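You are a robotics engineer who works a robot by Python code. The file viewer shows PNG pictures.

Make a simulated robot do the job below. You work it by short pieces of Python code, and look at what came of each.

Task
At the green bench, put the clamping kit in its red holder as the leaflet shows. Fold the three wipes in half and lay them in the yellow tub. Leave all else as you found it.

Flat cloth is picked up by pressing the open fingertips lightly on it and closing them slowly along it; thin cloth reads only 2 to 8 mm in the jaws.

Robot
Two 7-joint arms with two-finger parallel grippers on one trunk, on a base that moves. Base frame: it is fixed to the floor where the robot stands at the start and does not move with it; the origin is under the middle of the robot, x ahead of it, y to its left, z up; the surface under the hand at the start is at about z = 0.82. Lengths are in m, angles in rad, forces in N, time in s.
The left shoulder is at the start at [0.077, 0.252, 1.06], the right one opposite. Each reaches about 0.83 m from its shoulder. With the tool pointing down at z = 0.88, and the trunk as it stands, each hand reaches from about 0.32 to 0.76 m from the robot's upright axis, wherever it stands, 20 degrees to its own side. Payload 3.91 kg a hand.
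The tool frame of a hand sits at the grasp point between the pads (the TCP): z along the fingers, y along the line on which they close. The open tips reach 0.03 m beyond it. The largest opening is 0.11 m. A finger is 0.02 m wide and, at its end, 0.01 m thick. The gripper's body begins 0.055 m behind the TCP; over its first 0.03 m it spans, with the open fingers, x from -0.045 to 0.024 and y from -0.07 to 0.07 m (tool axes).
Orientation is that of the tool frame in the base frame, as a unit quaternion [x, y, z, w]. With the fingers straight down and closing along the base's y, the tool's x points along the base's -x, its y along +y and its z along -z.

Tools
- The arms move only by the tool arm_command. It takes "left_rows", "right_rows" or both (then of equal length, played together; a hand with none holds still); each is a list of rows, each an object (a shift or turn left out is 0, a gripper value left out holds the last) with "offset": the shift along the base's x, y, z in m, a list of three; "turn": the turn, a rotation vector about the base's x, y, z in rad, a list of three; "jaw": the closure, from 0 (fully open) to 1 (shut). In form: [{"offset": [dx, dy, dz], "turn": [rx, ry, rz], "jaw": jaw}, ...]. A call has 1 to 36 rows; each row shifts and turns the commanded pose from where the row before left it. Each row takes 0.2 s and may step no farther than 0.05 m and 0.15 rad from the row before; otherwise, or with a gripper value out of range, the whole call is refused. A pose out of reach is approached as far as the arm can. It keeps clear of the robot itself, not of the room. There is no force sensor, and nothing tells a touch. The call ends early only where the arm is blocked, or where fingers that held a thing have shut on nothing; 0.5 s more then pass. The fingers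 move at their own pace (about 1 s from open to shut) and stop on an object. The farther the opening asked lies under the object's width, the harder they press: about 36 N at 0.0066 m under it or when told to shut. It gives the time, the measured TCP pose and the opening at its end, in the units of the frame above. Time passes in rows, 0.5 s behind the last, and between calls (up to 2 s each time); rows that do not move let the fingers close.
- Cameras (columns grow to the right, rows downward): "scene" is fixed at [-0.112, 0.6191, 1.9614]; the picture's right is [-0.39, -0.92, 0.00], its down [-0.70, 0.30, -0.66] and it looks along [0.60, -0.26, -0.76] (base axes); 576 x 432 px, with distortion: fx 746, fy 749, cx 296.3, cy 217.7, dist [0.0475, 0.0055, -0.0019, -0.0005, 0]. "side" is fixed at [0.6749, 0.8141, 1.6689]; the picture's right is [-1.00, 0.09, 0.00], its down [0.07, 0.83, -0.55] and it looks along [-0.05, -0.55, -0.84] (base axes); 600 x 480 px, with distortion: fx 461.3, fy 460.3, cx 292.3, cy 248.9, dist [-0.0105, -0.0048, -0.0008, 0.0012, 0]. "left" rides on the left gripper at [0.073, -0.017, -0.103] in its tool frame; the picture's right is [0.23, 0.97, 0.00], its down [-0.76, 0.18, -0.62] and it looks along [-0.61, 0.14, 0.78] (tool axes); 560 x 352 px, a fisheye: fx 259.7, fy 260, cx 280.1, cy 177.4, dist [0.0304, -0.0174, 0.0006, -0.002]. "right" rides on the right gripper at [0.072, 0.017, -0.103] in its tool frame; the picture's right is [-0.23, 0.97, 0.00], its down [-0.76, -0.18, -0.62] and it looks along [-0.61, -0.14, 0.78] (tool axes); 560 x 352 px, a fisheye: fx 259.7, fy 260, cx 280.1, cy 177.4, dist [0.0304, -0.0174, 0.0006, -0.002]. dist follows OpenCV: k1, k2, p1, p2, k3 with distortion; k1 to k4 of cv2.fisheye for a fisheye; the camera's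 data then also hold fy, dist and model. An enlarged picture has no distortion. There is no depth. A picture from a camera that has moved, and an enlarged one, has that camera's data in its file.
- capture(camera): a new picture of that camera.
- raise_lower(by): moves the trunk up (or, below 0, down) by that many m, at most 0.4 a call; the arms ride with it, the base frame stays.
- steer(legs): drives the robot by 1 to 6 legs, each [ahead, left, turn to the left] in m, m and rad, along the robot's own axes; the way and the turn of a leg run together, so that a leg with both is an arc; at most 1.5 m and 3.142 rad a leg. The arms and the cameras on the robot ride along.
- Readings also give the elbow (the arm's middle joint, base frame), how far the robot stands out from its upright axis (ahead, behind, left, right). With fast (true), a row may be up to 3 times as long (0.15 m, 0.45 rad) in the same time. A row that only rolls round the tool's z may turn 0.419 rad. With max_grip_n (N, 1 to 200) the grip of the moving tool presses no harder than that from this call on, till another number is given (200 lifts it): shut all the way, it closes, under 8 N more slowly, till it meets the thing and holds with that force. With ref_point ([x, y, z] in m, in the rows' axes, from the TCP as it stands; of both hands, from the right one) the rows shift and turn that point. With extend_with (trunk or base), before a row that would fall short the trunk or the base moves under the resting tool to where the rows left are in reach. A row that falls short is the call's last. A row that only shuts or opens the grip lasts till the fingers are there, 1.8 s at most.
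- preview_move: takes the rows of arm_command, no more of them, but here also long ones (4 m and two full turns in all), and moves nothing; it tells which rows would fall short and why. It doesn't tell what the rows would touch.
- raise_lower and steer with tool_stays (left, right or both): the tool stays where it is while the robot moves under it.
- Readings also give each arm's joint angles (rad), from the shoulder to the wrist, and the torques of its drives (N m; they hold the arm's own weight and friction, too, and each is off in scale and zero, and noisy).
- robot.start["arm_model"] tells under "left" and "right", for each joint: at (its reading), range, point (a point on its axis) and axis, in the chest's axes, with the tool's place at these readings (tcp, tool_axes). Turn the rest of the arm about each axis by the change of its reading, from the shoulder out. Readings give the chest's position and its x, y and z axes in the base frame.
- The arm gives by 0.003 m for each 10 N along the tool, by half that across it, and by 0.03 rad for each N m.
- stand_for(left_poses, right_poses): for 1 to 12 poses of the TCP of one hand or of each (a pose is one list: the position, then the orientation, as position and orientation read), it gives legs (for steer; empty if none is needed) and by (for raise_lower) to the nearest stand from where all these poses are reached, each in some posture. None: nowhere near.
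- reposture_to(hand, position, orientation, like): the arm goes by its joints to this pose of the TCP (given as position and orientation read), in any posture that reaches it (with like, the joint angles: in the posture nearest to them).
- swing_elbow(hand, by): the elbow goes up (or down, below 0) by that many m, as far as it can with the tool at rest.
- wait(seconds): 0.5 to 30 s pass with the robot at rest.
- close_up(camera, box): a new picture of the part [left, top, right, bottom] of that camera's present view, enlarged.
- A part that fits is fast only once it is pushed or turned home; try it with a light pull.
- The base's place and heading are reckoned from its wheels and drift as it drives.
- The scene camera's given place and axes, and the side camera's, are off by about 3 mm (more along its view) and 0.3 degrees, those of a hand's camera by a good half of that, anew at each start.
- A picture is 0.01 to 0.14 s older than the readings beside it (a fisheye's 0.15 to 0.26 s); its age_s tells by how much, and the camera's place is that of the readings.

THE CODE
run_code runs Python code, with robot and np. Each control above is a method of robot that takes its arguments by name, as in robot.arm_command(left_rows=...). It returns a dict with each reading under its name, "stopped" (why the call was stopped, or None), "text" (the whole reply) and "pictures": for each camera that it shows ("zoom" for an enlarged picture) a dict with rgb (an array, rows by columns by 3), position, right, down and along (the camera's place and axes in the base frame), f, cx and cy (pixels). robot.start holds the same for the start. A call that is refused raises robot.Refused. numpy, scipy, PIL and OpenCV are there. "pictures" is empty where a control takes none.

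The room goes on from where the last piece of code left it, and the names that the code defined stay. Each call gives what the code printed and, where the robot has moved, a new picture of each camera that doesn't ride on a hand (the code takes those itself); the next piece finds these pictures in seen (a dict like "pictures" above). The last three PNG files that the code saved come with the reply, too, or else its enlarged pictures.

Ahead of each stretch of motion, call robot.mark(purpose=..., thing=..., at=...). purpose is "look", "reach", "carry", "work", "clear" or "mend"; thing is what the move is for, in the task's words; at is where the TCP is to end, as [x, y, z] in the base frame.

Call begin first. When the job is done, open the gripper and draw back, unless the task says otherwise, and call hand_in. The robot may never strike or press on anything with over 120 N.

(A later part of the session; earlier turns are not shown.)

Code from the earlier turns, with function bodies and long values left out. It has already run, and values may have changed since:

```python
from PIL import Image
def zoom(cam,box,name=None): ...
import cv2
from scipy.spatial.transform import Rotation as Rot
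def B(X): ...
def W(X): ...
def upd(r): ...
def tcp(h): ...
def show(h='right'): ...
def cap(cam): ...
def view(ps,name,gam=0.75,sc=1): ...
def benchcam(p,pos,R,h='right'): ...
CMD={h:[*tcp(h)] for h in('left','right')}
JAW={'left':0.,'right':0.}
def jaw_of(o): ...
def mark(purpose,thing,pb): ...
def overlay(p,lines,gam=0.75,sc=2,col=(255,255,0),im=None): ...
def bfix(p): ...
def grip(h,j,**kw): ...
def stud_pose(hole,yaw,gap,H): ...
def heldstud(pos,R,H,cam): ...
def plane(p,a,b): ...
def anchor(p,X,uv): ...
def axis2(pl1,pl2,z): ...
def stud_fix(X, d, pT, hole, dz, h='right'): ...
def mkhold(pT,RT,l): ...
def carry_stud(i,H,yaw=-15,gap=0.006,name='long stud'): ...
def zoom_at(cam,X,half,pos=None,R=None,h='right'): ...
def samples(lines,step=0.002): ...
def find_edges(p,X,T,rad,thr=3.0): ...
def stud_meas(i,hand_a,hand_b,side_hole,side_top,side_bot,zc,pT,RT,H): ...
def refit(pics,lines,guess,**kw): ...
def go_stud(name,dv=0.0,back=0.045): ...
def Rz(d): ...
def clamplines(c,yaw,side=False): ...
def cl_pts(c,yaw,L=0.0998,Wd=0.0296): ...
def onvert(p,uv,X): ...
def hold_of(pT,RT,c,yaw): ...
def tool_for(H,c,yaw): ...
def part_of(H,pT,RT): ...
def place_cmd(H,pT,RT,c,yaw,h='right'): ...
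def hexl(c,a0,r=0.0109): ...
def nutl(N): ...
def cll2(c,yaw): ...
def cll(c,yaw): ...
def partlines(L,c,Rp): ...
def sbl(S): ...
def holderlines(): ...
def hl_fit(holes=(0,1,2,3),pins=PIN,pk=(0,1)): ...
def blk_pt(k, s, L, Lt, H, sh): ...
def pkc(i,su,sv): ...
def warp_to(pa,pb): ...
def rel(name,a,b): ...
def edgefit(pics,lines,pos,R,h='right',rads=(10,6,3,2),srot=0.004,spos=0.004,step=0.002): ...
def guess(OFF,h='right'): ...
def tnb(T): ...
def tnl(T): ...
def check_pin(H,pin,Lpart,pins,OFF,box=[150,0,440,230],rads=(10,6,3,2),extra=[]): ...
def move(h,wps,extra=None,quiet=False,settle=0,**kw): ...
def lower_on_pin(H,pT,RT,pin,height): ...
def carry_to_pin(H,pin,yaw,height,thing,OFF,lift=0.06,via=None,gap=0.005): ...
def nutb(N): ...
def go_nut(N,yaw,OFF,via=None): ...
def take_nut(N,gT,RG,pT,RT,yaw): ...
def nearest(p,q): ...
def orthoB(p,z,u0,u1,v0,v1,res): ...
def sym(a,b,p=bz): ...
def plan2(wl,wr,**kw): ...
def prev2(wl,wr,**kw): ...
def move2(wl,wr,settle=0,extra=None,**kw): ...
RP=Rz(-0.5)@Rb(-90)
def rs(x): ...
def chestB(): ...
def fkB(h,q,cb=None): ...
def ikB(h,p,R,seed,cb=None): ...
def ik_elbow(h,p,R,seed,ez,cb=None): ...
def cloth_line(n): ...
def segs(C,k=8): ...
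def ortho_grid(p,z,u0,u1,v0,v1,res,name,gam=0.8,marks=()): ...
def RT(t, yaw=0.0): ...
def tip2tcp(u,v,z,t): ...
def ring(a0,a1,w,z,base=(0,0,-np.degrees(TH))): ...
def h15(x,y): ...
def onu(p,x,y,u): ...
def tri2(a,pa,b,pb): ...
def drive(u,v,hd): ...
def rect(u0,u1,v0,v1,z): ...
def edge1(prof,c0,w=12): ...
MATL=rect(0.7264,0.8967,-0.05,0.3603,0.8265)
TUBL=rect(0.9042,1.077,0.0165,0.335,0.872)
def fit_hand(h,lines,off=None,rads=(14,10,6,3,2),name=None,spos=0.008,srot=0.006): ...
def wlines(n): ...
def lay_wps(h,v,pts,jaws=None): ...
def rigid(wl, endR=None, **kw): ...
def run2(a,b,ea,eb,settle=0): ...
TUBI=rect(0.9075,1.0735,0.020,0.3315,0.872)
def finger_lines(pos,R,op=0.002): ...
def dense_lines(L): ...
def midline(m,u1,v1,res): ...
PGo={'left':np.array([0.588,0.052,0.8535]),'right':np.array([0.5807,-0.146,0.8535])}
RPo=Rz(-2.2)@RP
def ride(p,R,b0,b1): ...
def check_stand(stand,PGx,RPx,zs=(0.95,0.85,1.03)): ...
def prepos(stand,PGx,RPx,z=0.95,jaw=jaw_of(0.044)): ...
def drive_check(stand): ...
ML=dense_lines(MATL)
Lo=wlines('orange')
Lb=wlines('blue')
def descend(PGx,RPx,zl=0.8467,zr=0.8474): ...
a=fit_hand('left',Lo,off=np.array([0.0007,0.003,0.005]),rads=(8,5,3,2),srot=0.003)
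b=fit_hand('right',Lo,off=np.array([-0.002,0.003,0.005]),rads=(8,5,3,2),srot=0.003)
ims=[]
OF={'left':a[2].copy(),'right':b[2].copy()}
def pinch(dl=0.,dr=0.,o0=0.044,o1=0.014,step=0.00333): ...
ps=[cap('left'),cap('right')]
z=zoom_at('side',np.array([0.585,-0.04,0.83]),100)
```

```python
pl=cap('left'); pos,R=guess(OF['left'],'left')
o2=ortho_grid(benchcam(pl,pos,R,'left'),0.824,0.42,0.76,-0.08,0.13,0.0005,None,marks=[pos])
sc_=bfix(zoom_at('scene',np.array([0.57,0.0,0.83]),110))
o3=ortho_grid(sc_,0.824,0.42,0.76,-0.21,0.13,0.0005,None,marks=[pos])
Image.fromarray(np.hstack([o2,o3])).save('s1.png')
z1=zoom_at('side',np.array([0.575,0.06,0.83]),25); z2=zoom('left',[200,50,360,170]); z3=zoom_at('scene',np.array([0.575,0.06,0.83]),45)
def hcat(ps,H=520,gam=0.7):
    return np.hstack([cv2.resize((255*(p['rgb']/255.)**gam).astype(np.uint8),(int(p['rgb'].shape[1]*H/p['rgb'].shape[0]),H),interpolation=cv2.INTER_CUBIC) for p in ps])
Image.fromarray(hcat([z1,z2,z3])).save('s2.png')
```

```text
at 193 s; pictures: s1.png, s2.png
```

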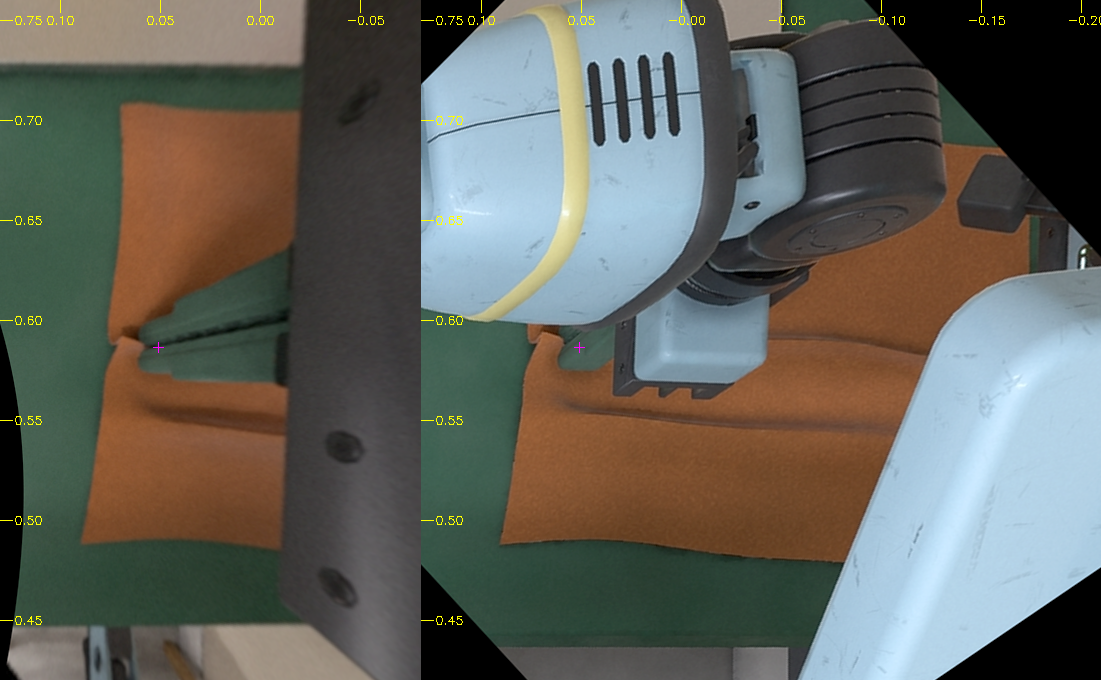

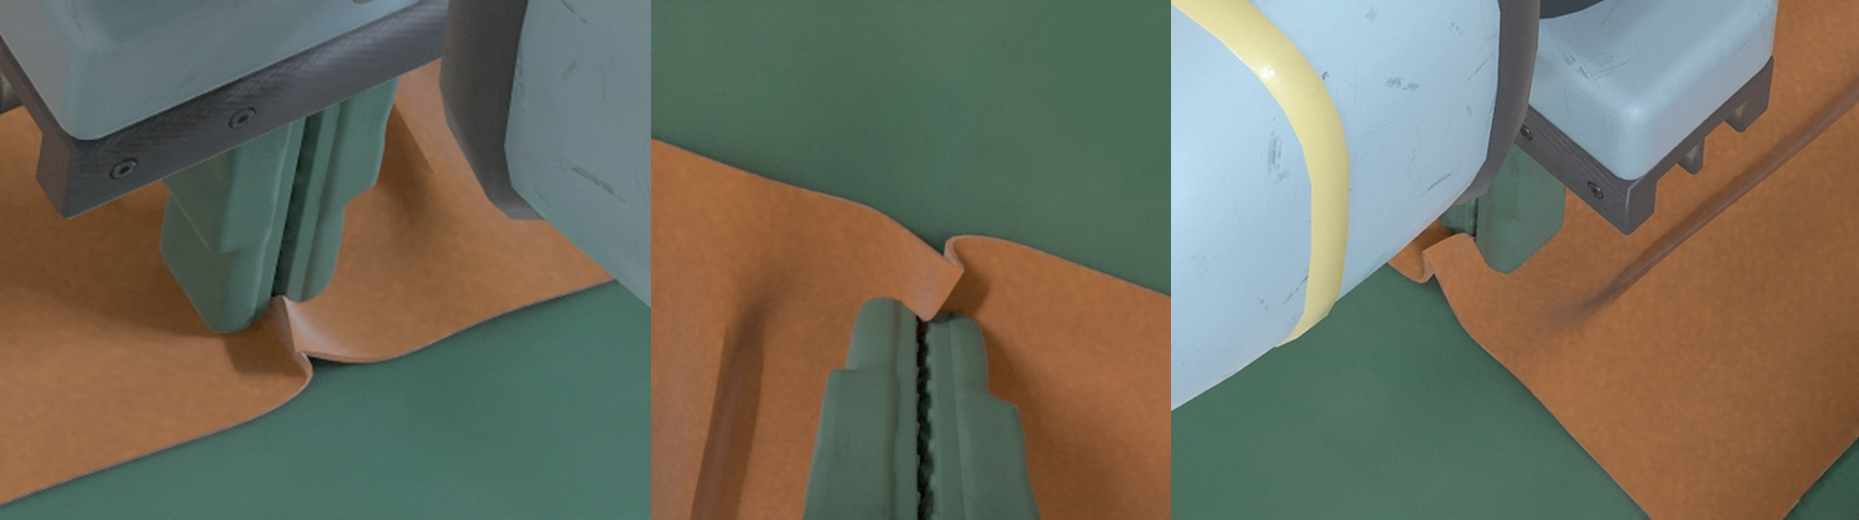

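```python
mark('mend','orange wipe',[0.596,0.0517,0.854])
p0=CMD['left'][0].copy(); Rm=Rot.from_euler('y',0.25,degrees=True).as_matrix()@RPo
tv=[float(x) for x in W(Rot.from_matrix(Rm@CMD['left'][1].T).as_rotvec())]
jo=jaw_of(0.026)
rows=[{'offset':[0.,0.,0.006]},{'offset':[float(x) for x in W([0.004,0,0.001])],'turn':tv},{'offset':[float(x) for x in W([0.0045,0,0.0])],'jaw':jo},{'offset':[0.,0.,0.]}]
r=upd(robot.arm_command(left_rows=rows)); CMD['left']=[p0+[0.0085,0,0.007],Rm]; JAW['left']=jo; show('left'); show('right')
pl=cap('left'); pos,R=guess(OF['left'],'left'); print(pos)
o2=ortho_grid(benchcam(pl,pos,R,'left'),0.824,0.42,0.76,-0.08,0.13,0.0005,None,marks=[pos])
sc_=bfix(zoom_at('scene',np.array([0.57,0.0,0.83]),110))
o3=ortho_grid(sc_,0.824,0.42,0.76,-0.21,0.13,0.0005,None,marks=[pos])
Image.fromarray(np.hstack([o2,o3])).save('t1.png')
z1=zoom_at('side',np.array([0.585,0.06,0.83]),25); z2=zoom('left',[200,50,360,170]); z3=zoom_at('scene',np.array([0.585,0.06,0.83]),45)
Image.fromarray(hcat([z1,z2,z3])).save('t2.png')
```

```text
left t=194.1 tcp [0.596  0.0486 0.8537] yaw/tilt/roll [-92.9  -0.1  -0.2] open 0.0255 elbow [0.53 0.35 1.06] q [ 2.13  0.42 -1.6   1.69  1.56 -1.54 -0.17]
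right t=194.1 tcp [ 0.5799 -0.1472  0.8483] yaw/tilt/roll [-92.9  -0.1   0.2] open 0.002 elbow [ 0.39 -0.38  1.08] q [ 2.22  0.51 -1.74  1.68 -1.52  1.43 -0.54]
[0.596  0.0515 0.8587]
at 194 s; pictures: scene, side, t1.png, t2.png
```

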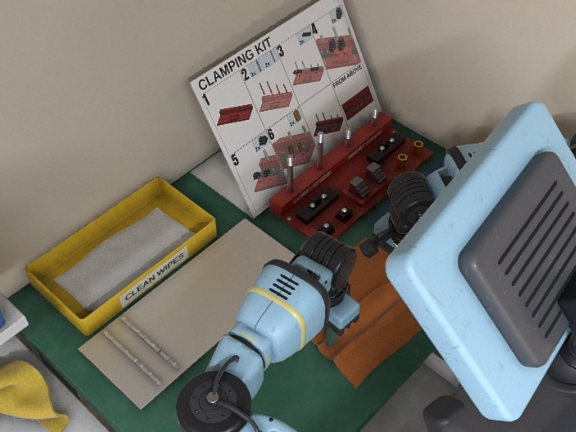

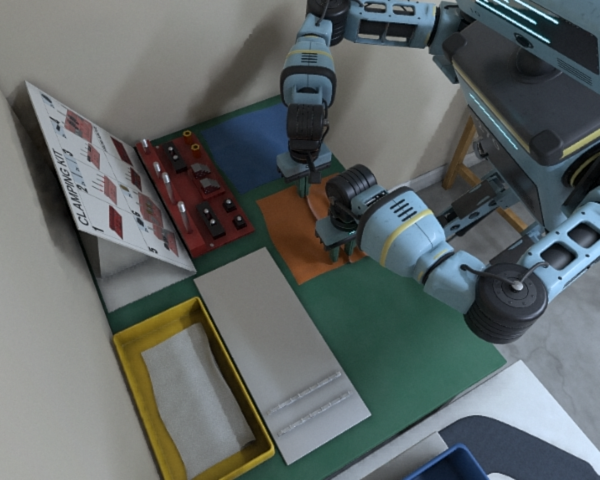

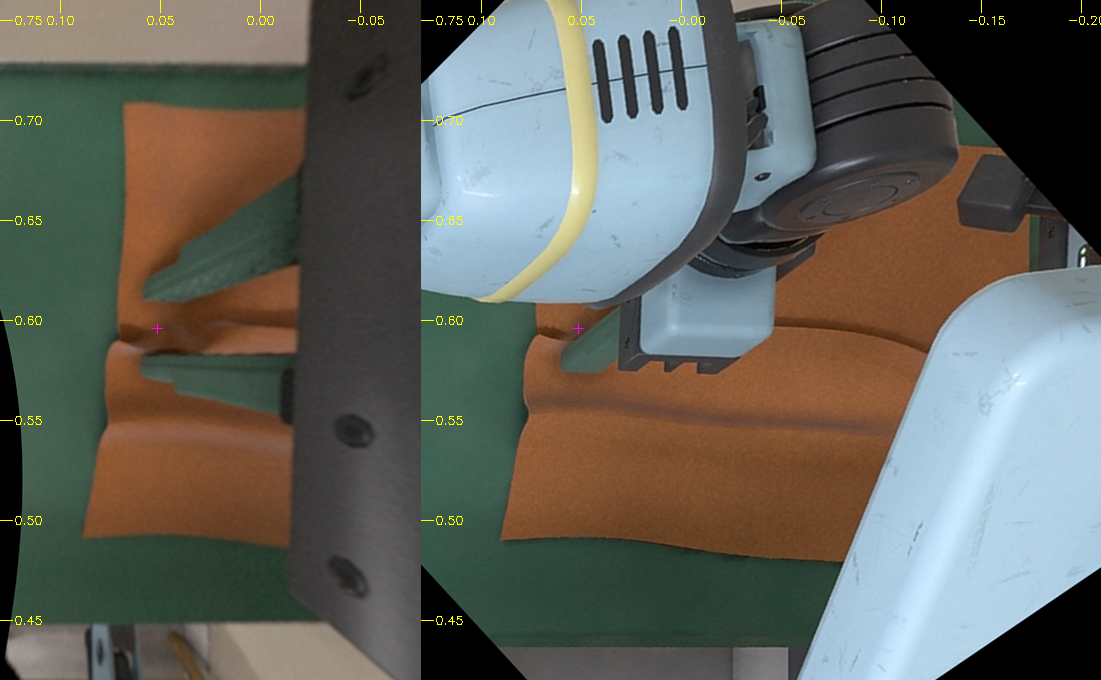

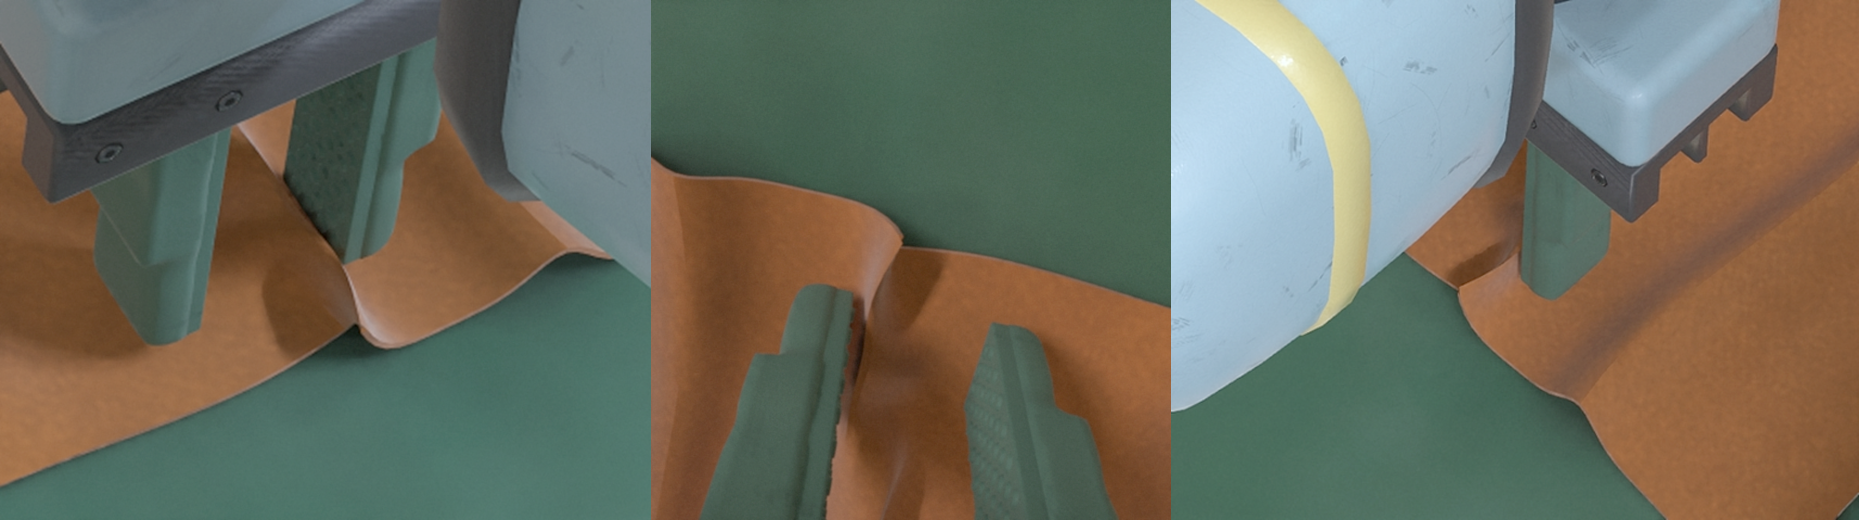

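```python
dz=0.8458-CMD['left'][0][2]
rows=[{'offset':[0.,0.,dz*0.65]},{'offset':[0.,0.,dz*0.35]},{'offset':[0.,0.,0.]},{'offset':[0.,0.,0.]}]+[{'offset':[0.,0.,0.],'jaw':jaw_of(o)} for o in(0.0227,0.0195,0.0163,0.013)]+[{'offset':[0.,0.,0.],'jaw':1.0}]
r=upd(robot.arm_command(left_rows=rows)); CMD['left'][0]=CMD['left'][0]+[0,0,dz]; JAW['left']=1.0; show('left'); print(np.round((tcp('left')[0]-CMD['left'][0])*1000,1))
pl=cap('left'); pos,R=guess(OF['left'],'left'); print(pos)
o2=ortho_grid(benchcam(pl,pos,R,'left'),0.824,0.42,0.76,-0.08,0.13,0.0005,None,marks=[pos])
sc_=bfix(zoom_at('scene',np.array([0.57,0.0,0.83]),110))
o3=ortho_grid(sc_,0.824,0.42,0.76,-0.21,0.13,0.0005,None,marks=[pos])
Image.fromarray(np.hstack([o2,o3])).save('u1.png')
z1=zoom_at('side',np.array([0.585,0.06,0.83]),25); z2=zoom('left',[200,50,360,170]); z3=zoom_at('scene',np.array([0.585,0.06,0.83]),45)
Image.fromarray(hcat([z1,z2,z3])).save('u2.png')
```

```text
left t=201.5 tcp [0.5961 0.0474 0.8492] yaw/tilt/roll [-92.9  -0.3  -0.2] open 0.0038 elbow [0.53 0.35 1.05] q [ 2.12  0.41 -1.61  1.68  1.55 -1.53 -0.17]
[ 0.3 -1.8  3.4]
[0.5961 0.0502 0.8542]
at 202 s; pictures: scene, side, u1.png, u2.png
```

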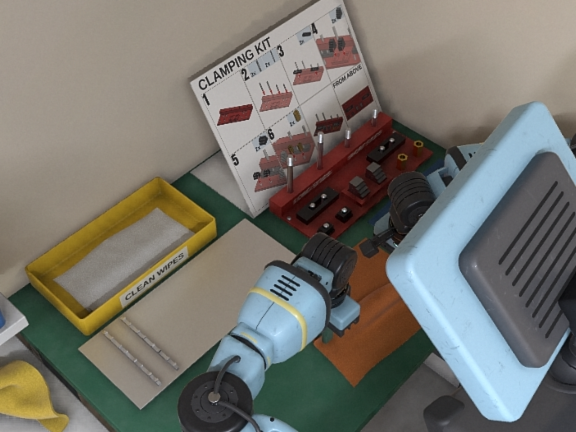

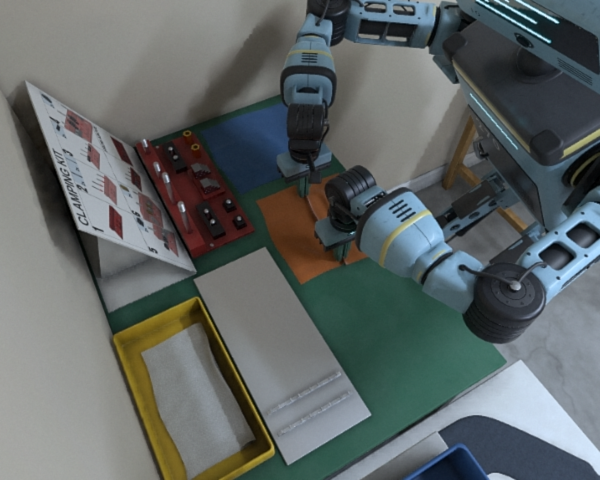

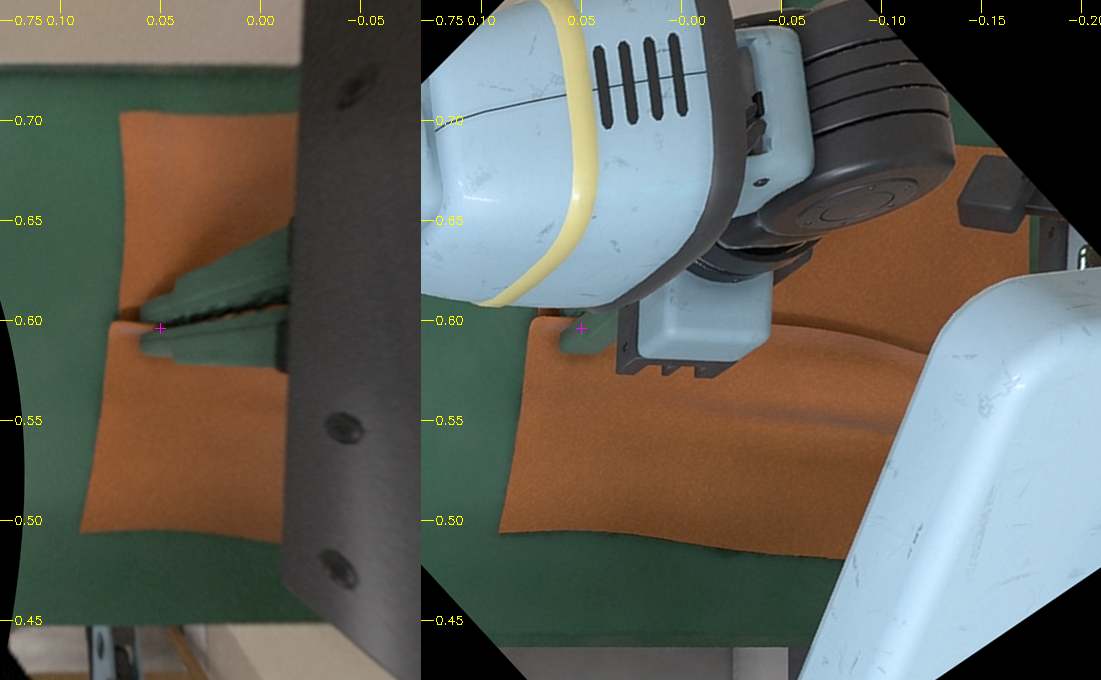

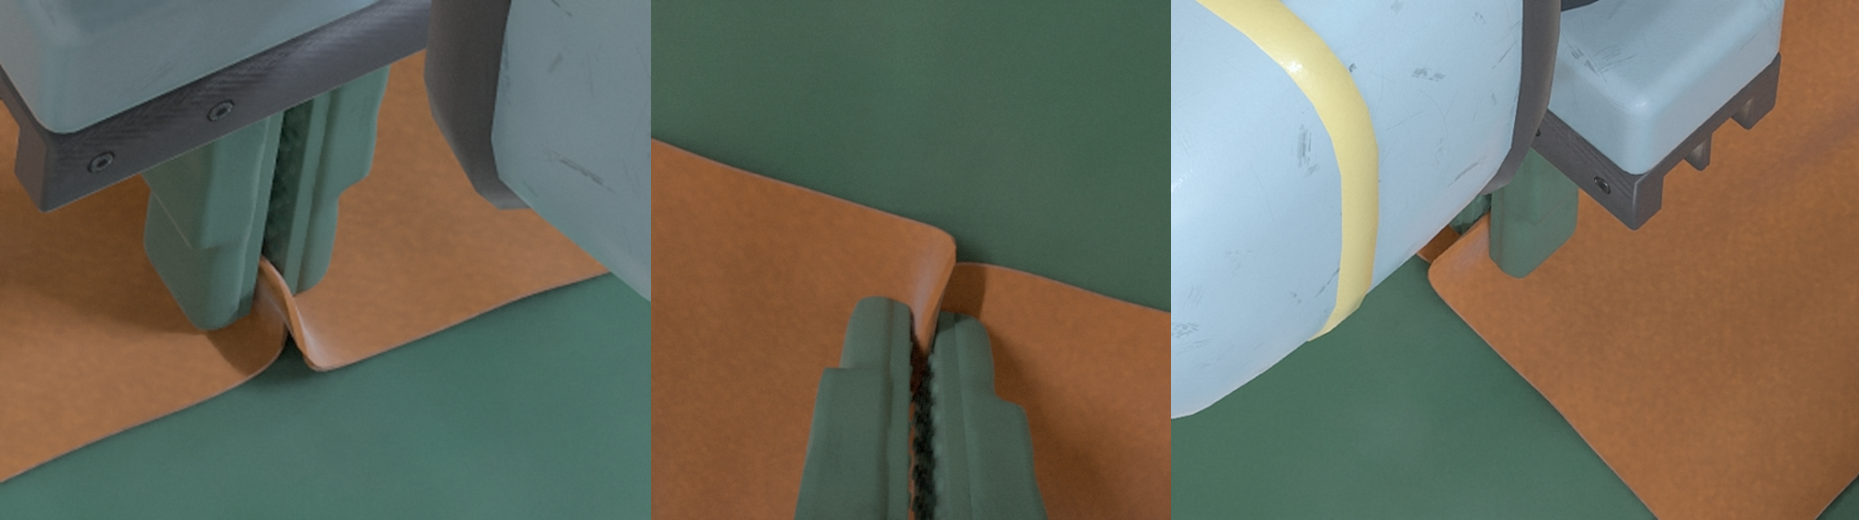

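```python
CMD['left'][0][:2]=CMD['left'][0][:2]
up={h:np.array([CMD[h][0][0],CMD[h][0][1],1.035-OF[h][2]]) for h in OF}
up['left'][0]-=0.008
mark('work','orange wipe',up['left']+OF['left'])
wl=[(up['left'],Rz(-0.6)@RPo)]; wr=[(up['right'],Rz(-0.6)@RPo)]
if prev2(wl,wr,v=0.022):
    move2(wl,wr,v=0.022,settle=1)
ps=[cap('left'),cap('right')]; view(ps,'v1.png',0.7,1.5)
z=zoom_at('side',np.array([0.585,-0.04,0.95]),110); z3=zoom_at('scene',np.array([0.585,-0.04,0.93]),150); Image.fromarray(hcat([z,z3],600)).save('v2.png')
STt=(0.31,0.04,14); drive_check(STt)
```

```text
11 rows: every row is in reach
left t=204.7 tcp [0.5878 0.0472 1.03  ] yaw/tilt/roll [-93.3  -0.1  -0.1] open 0.0026 elbow [0.52 0.34 1.14] q [ 2.39  0.38 -1.43  1.59  1.82 -1.8  -0.19]
   vs cmd mm [ 0.  -1.9 -0. ]
right t=204.7 tcp [ 0.5804 -0.1478  1.0287] yaw/tilt/roll [-93.3   0.1  -0.3] open 0.002 elbow [ 0.37 -0.37  1.17] q [ 2.49  0.48 -1.6   1.55 -1.25  1.71 -0.6 ]
   vs cmd mm [ 0.2 -0.2 -0.7]
[  0.08   0.07 -10.01] R el [ 0.37 -0.37  1.17] L el [0.52 0.34 1.14] R tcp [ 0.58 -0.15  1.03] L tcp [0.59 0.05 1.03]
[ 0.1   0.06 -7.61] R el [ 0.41 -0.37  1.17] L el [0.53 0.35 1.14] R tcp [ 0.61 -0.13  1.03] L tcp [0.61 0.06 1.03]
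[ 0.13  0.06 -5.21] R el [ 0.45 -0.36  1.17] L el [0.54 0.36 1.14] R tcp [ 0.64 -0.12  1.03] L tcp [0.63 0.08 1.03]
[ 0.15  0.05 -2.81] R el [ 0.49 -0.35  1.17] L el [0.55 0.37 1.14] R tcp [ 0.67 -0.1   1.03] L tcp [0.65 0.09 1.03]
[ 0.17  0.05 -0.4 ] R el [ 0.53 -0.34  1.17] L el [0.56 0.38 1.14] R tcp [ 0.7  -0.09  1.03] L tcp [0.67 0.11 1.03]
[0.19 0.04 2.  ] R el [ 0.57 -0.33  1.17] L el [0.57 0.4  1.14] R tcp [ 0.73 -0.07  1.03] L tcp [0.69 0.13 1.03]
[0.22 0.04 4.4 ] R el [ 0.61 -0.31  1.17] L el [0.58 0.41 1.14] R tcp [ 0.75 -0.05  1.03] L tcp [0.71 0.14 1.03]
[0.24 0.04 6.8 ] R el [ 0.65 -0.3   1.17] L el [0.58 0.42 1.14] R tcp [ 0.78 -0.03  1.03] L tcp [0.73 0.16 1.03]
[0.26 0.04 9.2 ] R el [ 0.68 -0.28  1.17] L el [0.59 0.44 1.14] R tcp [ 0.81 -0.    1.03] L tcp [0.75 0.18 1.03]
[ 0.29  0.04 11.6 ] R el [ 0.72 -0.26  1.17] L el [0.6  0.45 1.14] R tcp [0.83 0.02 1.03] L tcp [0.77 0.2  1.03]
[ 0.31  0.04 14.  ] R el [ 0.76 -0.24  1.17] L el [0.6  0.46 1.14] R tcp [0.85 0.04 1.03] L tcp [0.78 0.22 1.03]
at 206 s; pictures: scene, side, v1.png, v2.png
```

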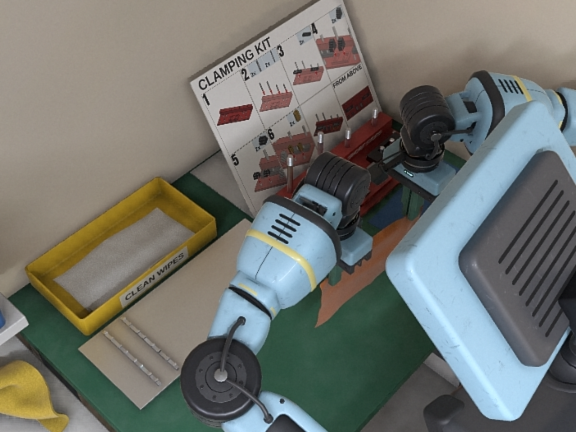

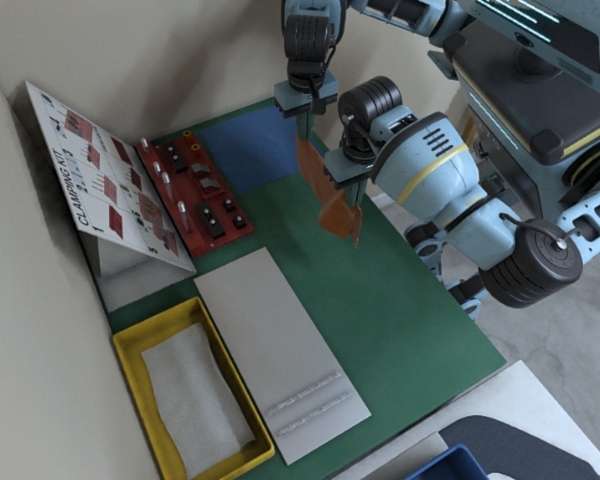

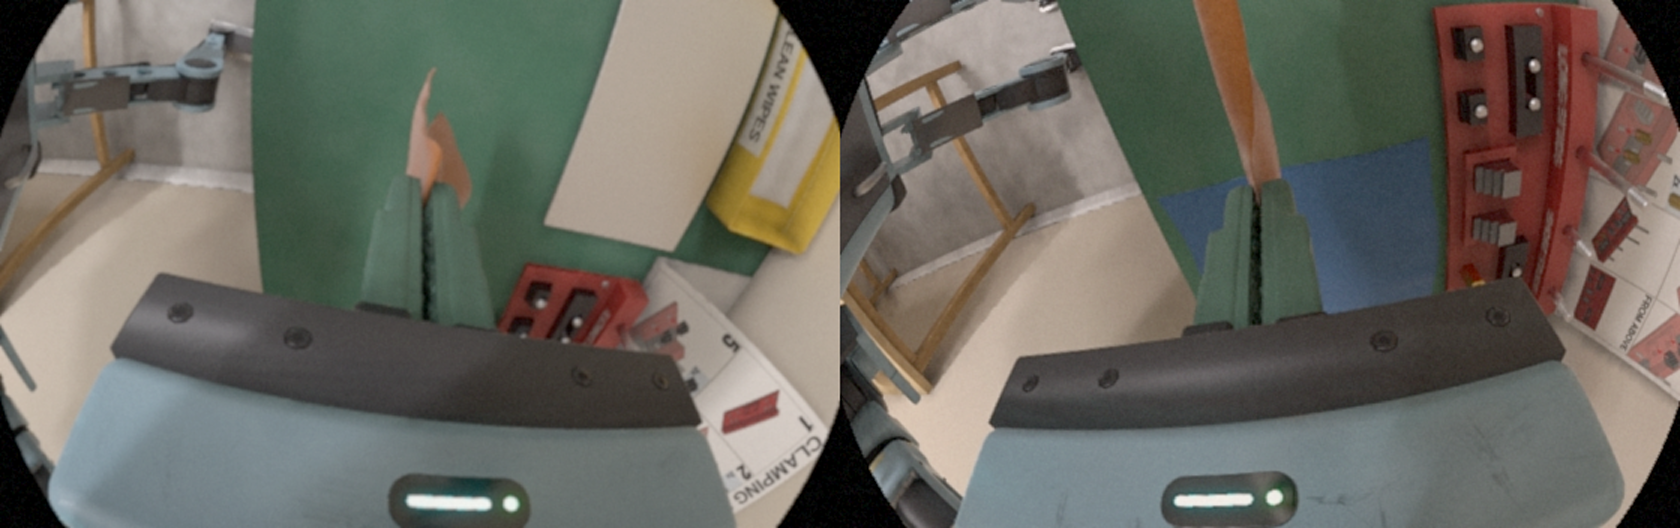

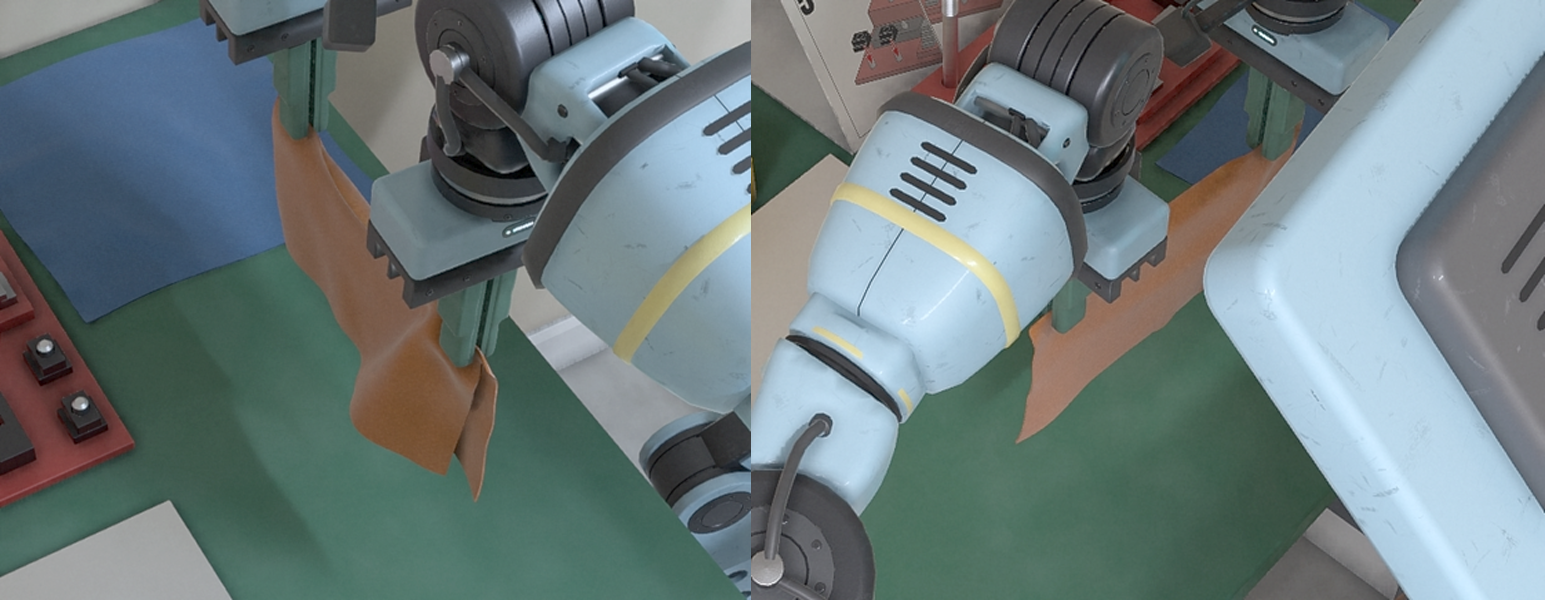

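```python
mark('carry','orange wipe',[0.94,0.27,0.87])
r=drive(0.31,0.04,14)
robot.wait(seconds=0.5)
TL_=dense_lines(TUBL)
def visible(L,h,off):
    pos,R=guess(off,h); c=benchcam(cap(h),pos,R,h); out=[]
    for l in L:
        d=l-c['position']; d=d/np.linalg.norm(d,axis=1)[:,None]; k=(d@np.array(c['along']))>0.3
        if k.sum()>1: out.append(l[k])
    return out
a=fit_hand('left',visible(ML+TL_[:3],'left',OF['left']),srot=0.004); b=fit_hand('right',visible(ML+TL_[:2],'right',OF['right']),srot=0.004)
Image.fromarray(np.vstack([a[3],b[3]])).save('w1.png')
z=zoom_at('side',np.array([0.82,0.14,0.95]),110); z3=zoom_at('scene',np.array([0.82,0.14,0.93]),150); Image.fromarray(hcat([z,z3],600)).save('w2.png')
```

```text
left t=207.7 tcp [0.7777 0.219  1.0291] yaw/tilt/roll [-70.   -0.2  -0.1] open 0.0023 elbow [0.6  0.46 1.14] q [ 2.39  0.38 -1.43  1.59  1.82 -1.8  -0.19]
right t=207.7 tcp [0.8484 0.0367 1.028 ] yaw/tilt/roll [-70.    0.   -0.1] open 0.002 elbow [ 0.75 -0.25  1.17] q [ 2.49  0.48 -1.6   1.56 -1.26  1.71 -0.6 ]
base [ 0.301   0.0305 13.1971]
edgefit d [1.08 3.5  1.43] rot [-0.08 -0.14  0.35] n 504 inl 451 med 0.24
left true [0.7787 0.2254 1.0355] OFF [1.1 6.4 6.4] ang [-69.1  -0.1   0. ]
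edgefit d [2.69 4.84 0.64] rot [-0.07  0.07  0.42] n 349 inl 341 med 0.2
right true [0.8486 0.0468 1.0342] OFF [ 0.2 10.1  6.2] ang [-69.    0.1  -0.2]
at 210 s; pictures: scene, side, w1.png, w2.png
```

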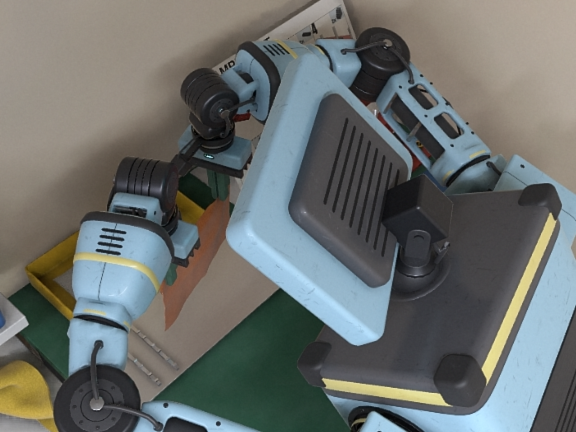

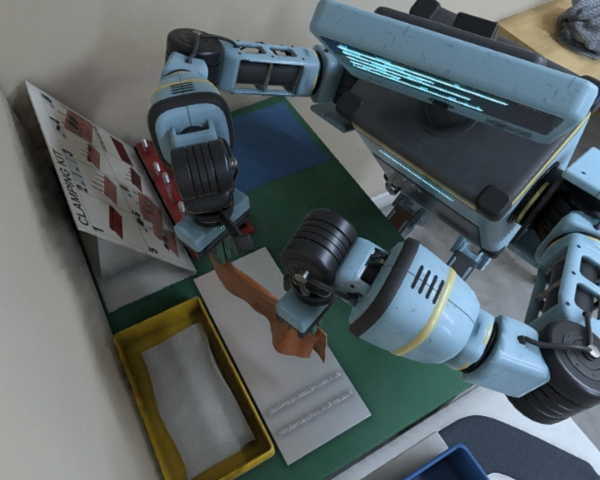

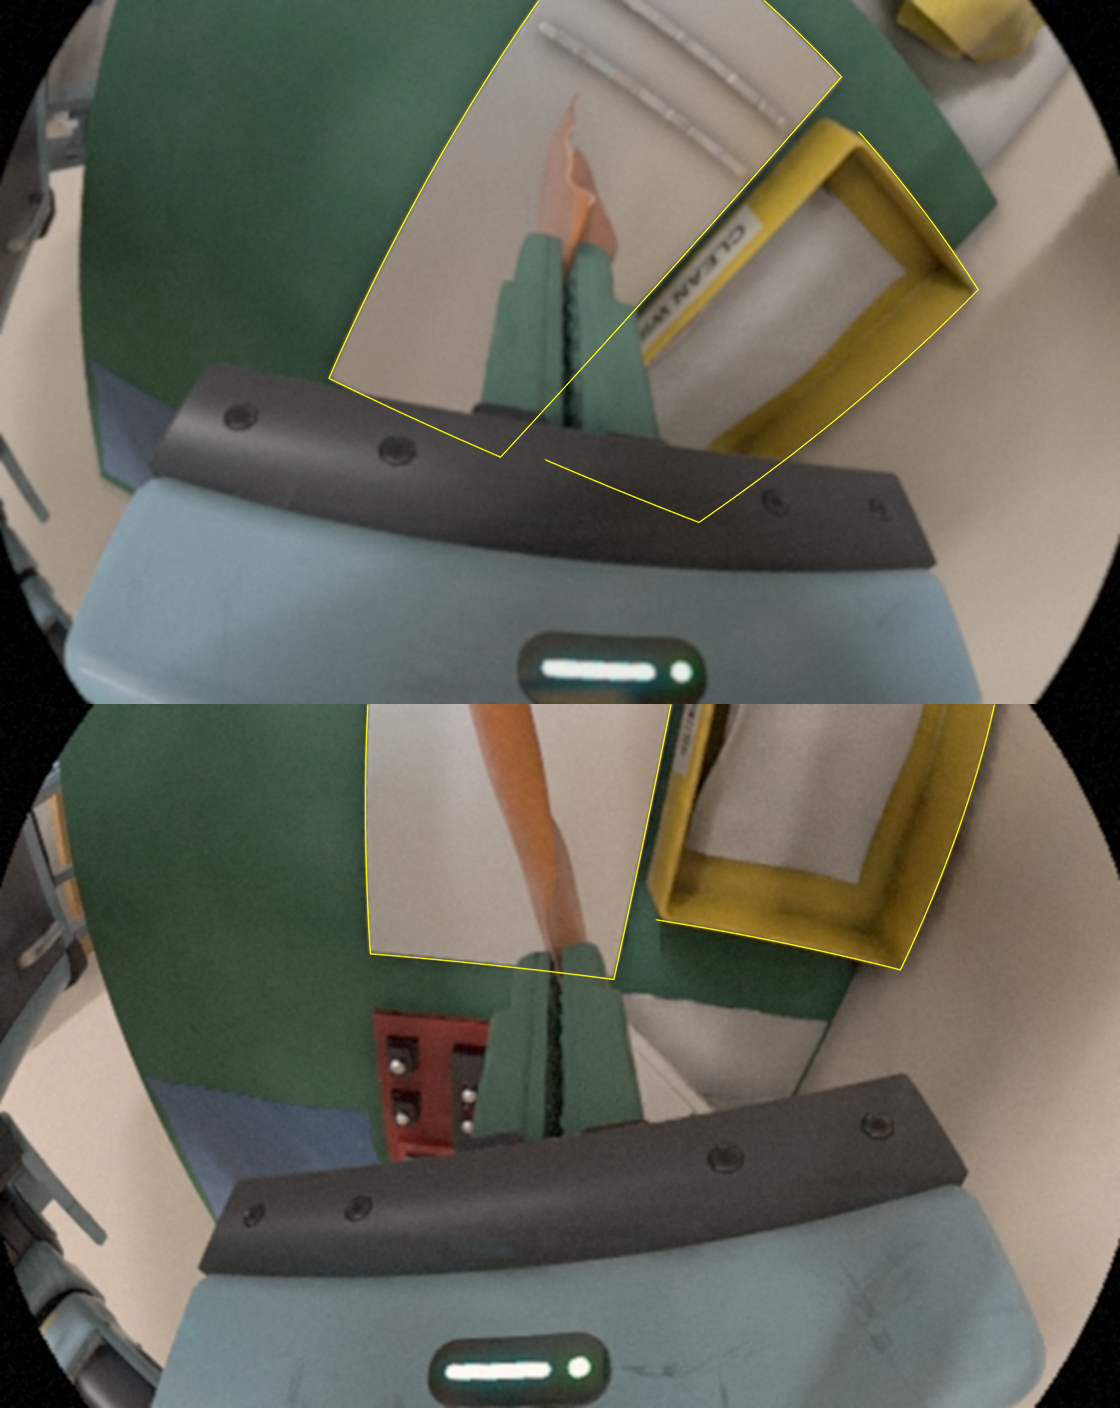

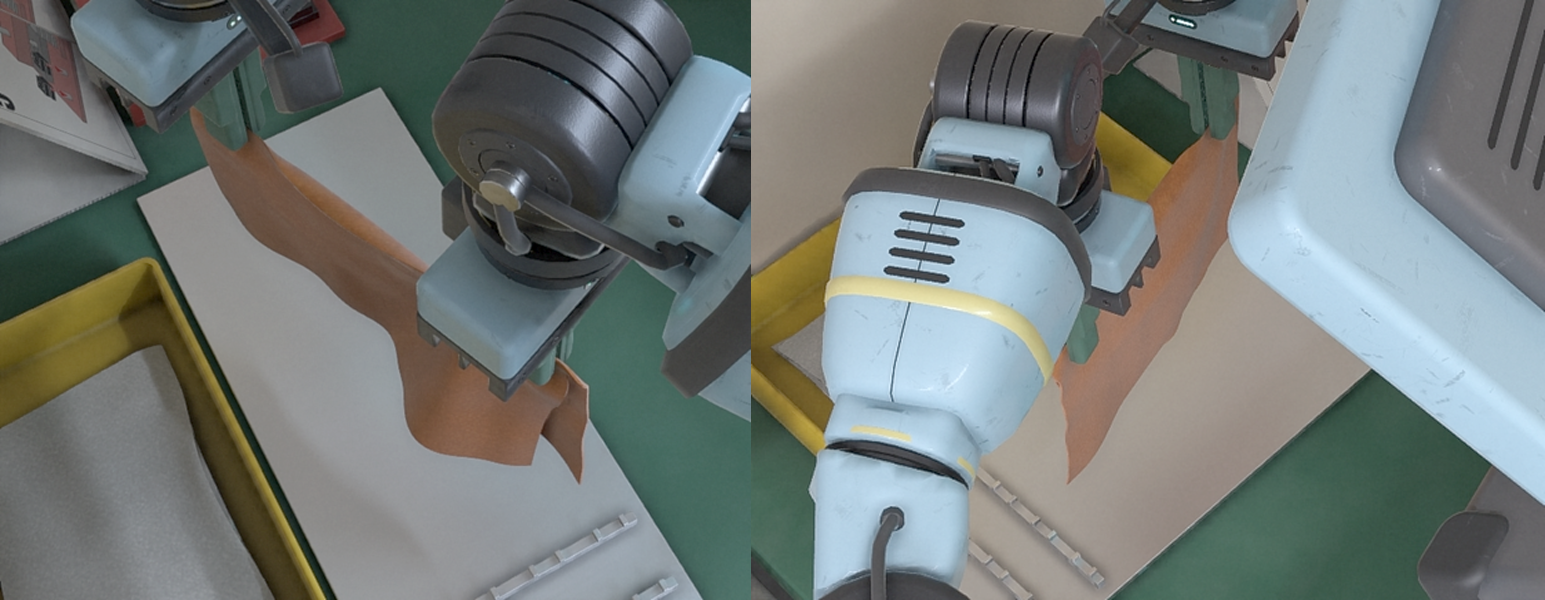

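```python
OF={'left':np.array([0.0005,0.008,0.006]),'right':np.array([0.0,0.0115,0.006])}
def Rx(d): return Rot.from_euler('x',d,degrees=True).as_matrix()
YC=-0.4   # heading drift seen by the hand cameras
def pose_tip(h,u,v,z,t,lean=0.):
    R=Rz(YC)@Rot.from_euler('y',-t,degrees=True).as_matrix()@Rx(lean)@RP
    return (np.array([u,v,z])-0.03*R[:,2]-OF[h],R)
VL,VR=0.2735,0.0755
pts=[(0.92,1.018,16,4),(1.03,0.997,33,8)]
wl=[pose_tip('left',u,VL,z_,t,ln) for u,z_,t,ln in pts]; er=pose_tip('right',1.03,VR,0.997,33)
a1,b1,ea,eb=rigid(wl,endR=er,v=0.028,blend=0.06)
def tipdist(a1,b1):
    out=[]; P={h:[CMD[h][0].copy(),CMD[h][1].copy()] for h in OF}
    for ra,rb in zip(a1,b1):
        T=[]
        for h,r_ in(('left',ra),('right',rb)):
            P[h][0]=P[h][0]+B(r_['offset']); P[h][1]=Rot.from_rotvec(B(r_.get('turn',[0,0,0]))).as_matrix()@P[h][1]; T.append(P[h][0]+0.024*P[h][1][:,2]+OF[h])
        out.append((round(float(np.linalg.norm(T[0]-T[1])),4),round(float(T[1][2]-T[0][2]),3)))
    print(out)
tipdist(a1,b1)
print(robot.preview_move(left_rows=a1,right_rows=b1)['text'])
```

```text
[(0.1925, 0.001), (0.1928, 0.003), (0.1931, 0.004), (0.1935, 0.004), (0.1939, 0.004), (0.1944, 0.002), (0.1949, 0.001), (0.1954, 0.0), (0.196, -0.001), (0.1966, -0.001), (0.1972, 0.0)]
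every row is in reach
at 210 s; pictures: scene, side
```

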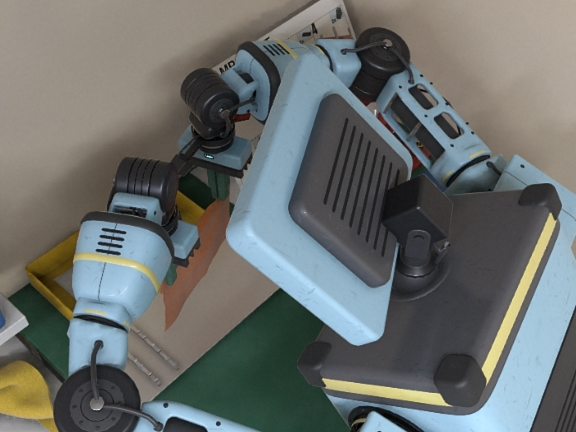

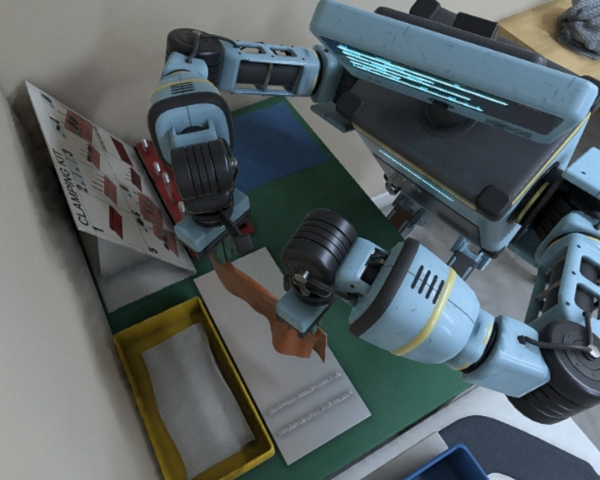

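```python
mark('carry','orange wipe',[0.94,0.27,0.87])
run2(a1,b1,ea,eb,settle=1)
ps=[cap('left'),cap('right')]; view(ps,'x1.png',0.7,1.5)
z=zoom_at('side',np.array([1.0,0.175,0.92]),140); z3=zoom_at('scene',np.array([1.03,0.18,0.93]),110); Image.fromarray(hcat([z,z3],640)).save('x2.png')
```

```text
left t=212.5 tcp [1.0132 0.2612 1.0162] yaw/tilt/roll [-86.5  -7.2  33.3] open 0.0023 elbow [0.64 0.37 1.13] q [ 2.34  0.1  -1.57  0.89  1.27 -1.3  -0.95]
   vs cmd mm [-0.1 -0.3  0.3]
right t=212.5 tcp [1.0143 0.0651 1.0171] yaw/tilt/roll [-90.7  -0.5  33.2] open 0.002 elbow [ 0.75 -0.2   1.16] q [ 2.47  0.33 -1.77  1.26 -1.78  1.35 -0.37]
   vs cmd mm [0.6 1.  0.9]
at 213 s; pictures: scene, side, x1.png, x2.png
```

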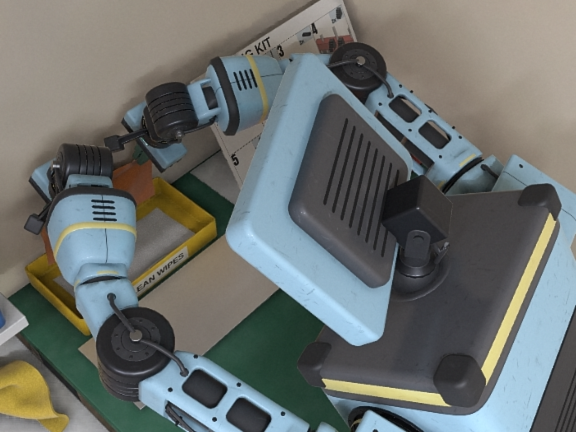

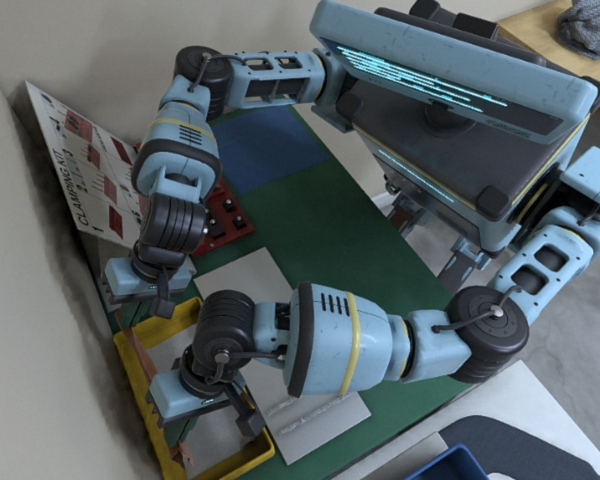

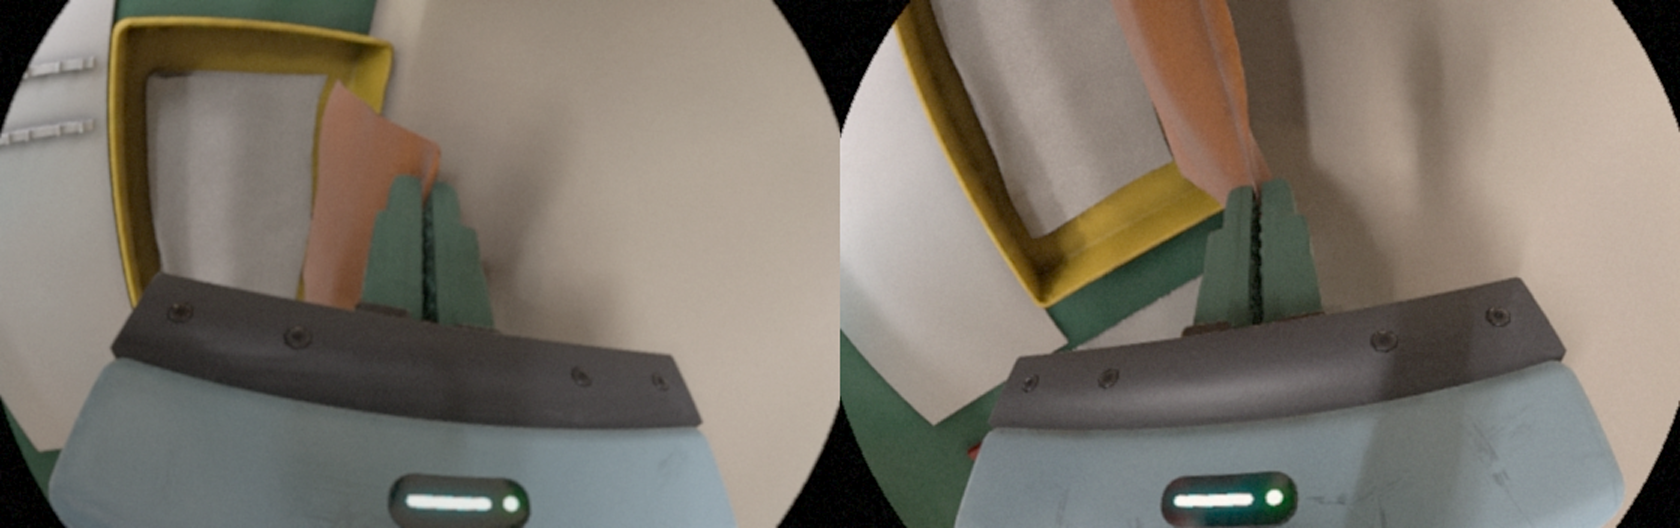

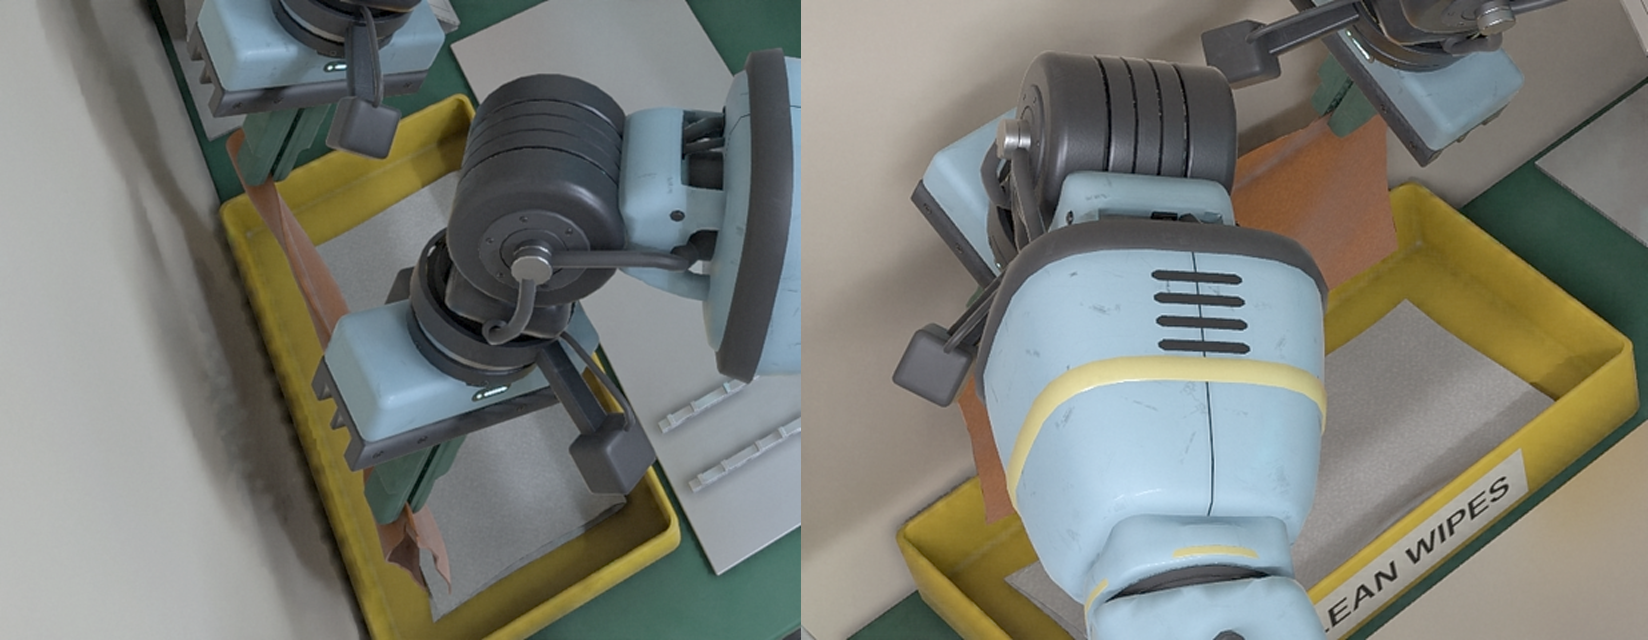

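```python
ims=[]
for h in('left','right'):
    pos,R=guess(OF[h],h); zz=bfix(zoom_at('side',pos+0.03*R[:,2]+([0,0.01,-0.02] if h=='left' else 0),36))
    ims.append(overlay(zz,finger_lines(pos,R),sc=1.3,gam=0.6))
hh=min(i.shape[0] for i in ims); Image.fromarray(np.hstack([i[:hh] for i in ims])).save('y1.png')
a=fit_hand('left',visible(dense_lines([TUBL[3],TUBL[2],TUBI[2],TUBI[3],MATL[1]]),'left',OF['left']),rads=(6,4,3,2),srot=0.003,spos=0.004)
b=fit_hand('right',visible(dense_lines([TUBL[3],TUBL[0],TUBI[3],MATL[1],MATL[0]]),'right',OF['right']),rads=(6,4,3,2),srot=0.003,spos=0.004)
```

```text
edgefit d [-0.2   0.4  -1.13] rot [0.01 0.02 0.1 ] n 431 inl 301 med 0.57
left true [1.0135 0.2696 1.0211] OFF [0.3 8.4 4.9] ang [-85.9  -7.2  33.3]
edgefit d [-0.63  1.93  2.34] rot [-0.01 -0.    0.29] n 456 inl 341 med 0.47
right true [1.0136 0.0785 1.0254] OFF [-0.6 13.4  8.3] ang [-89.8  -0.5  33.2]
at 213 s; pictures: y1.png
```

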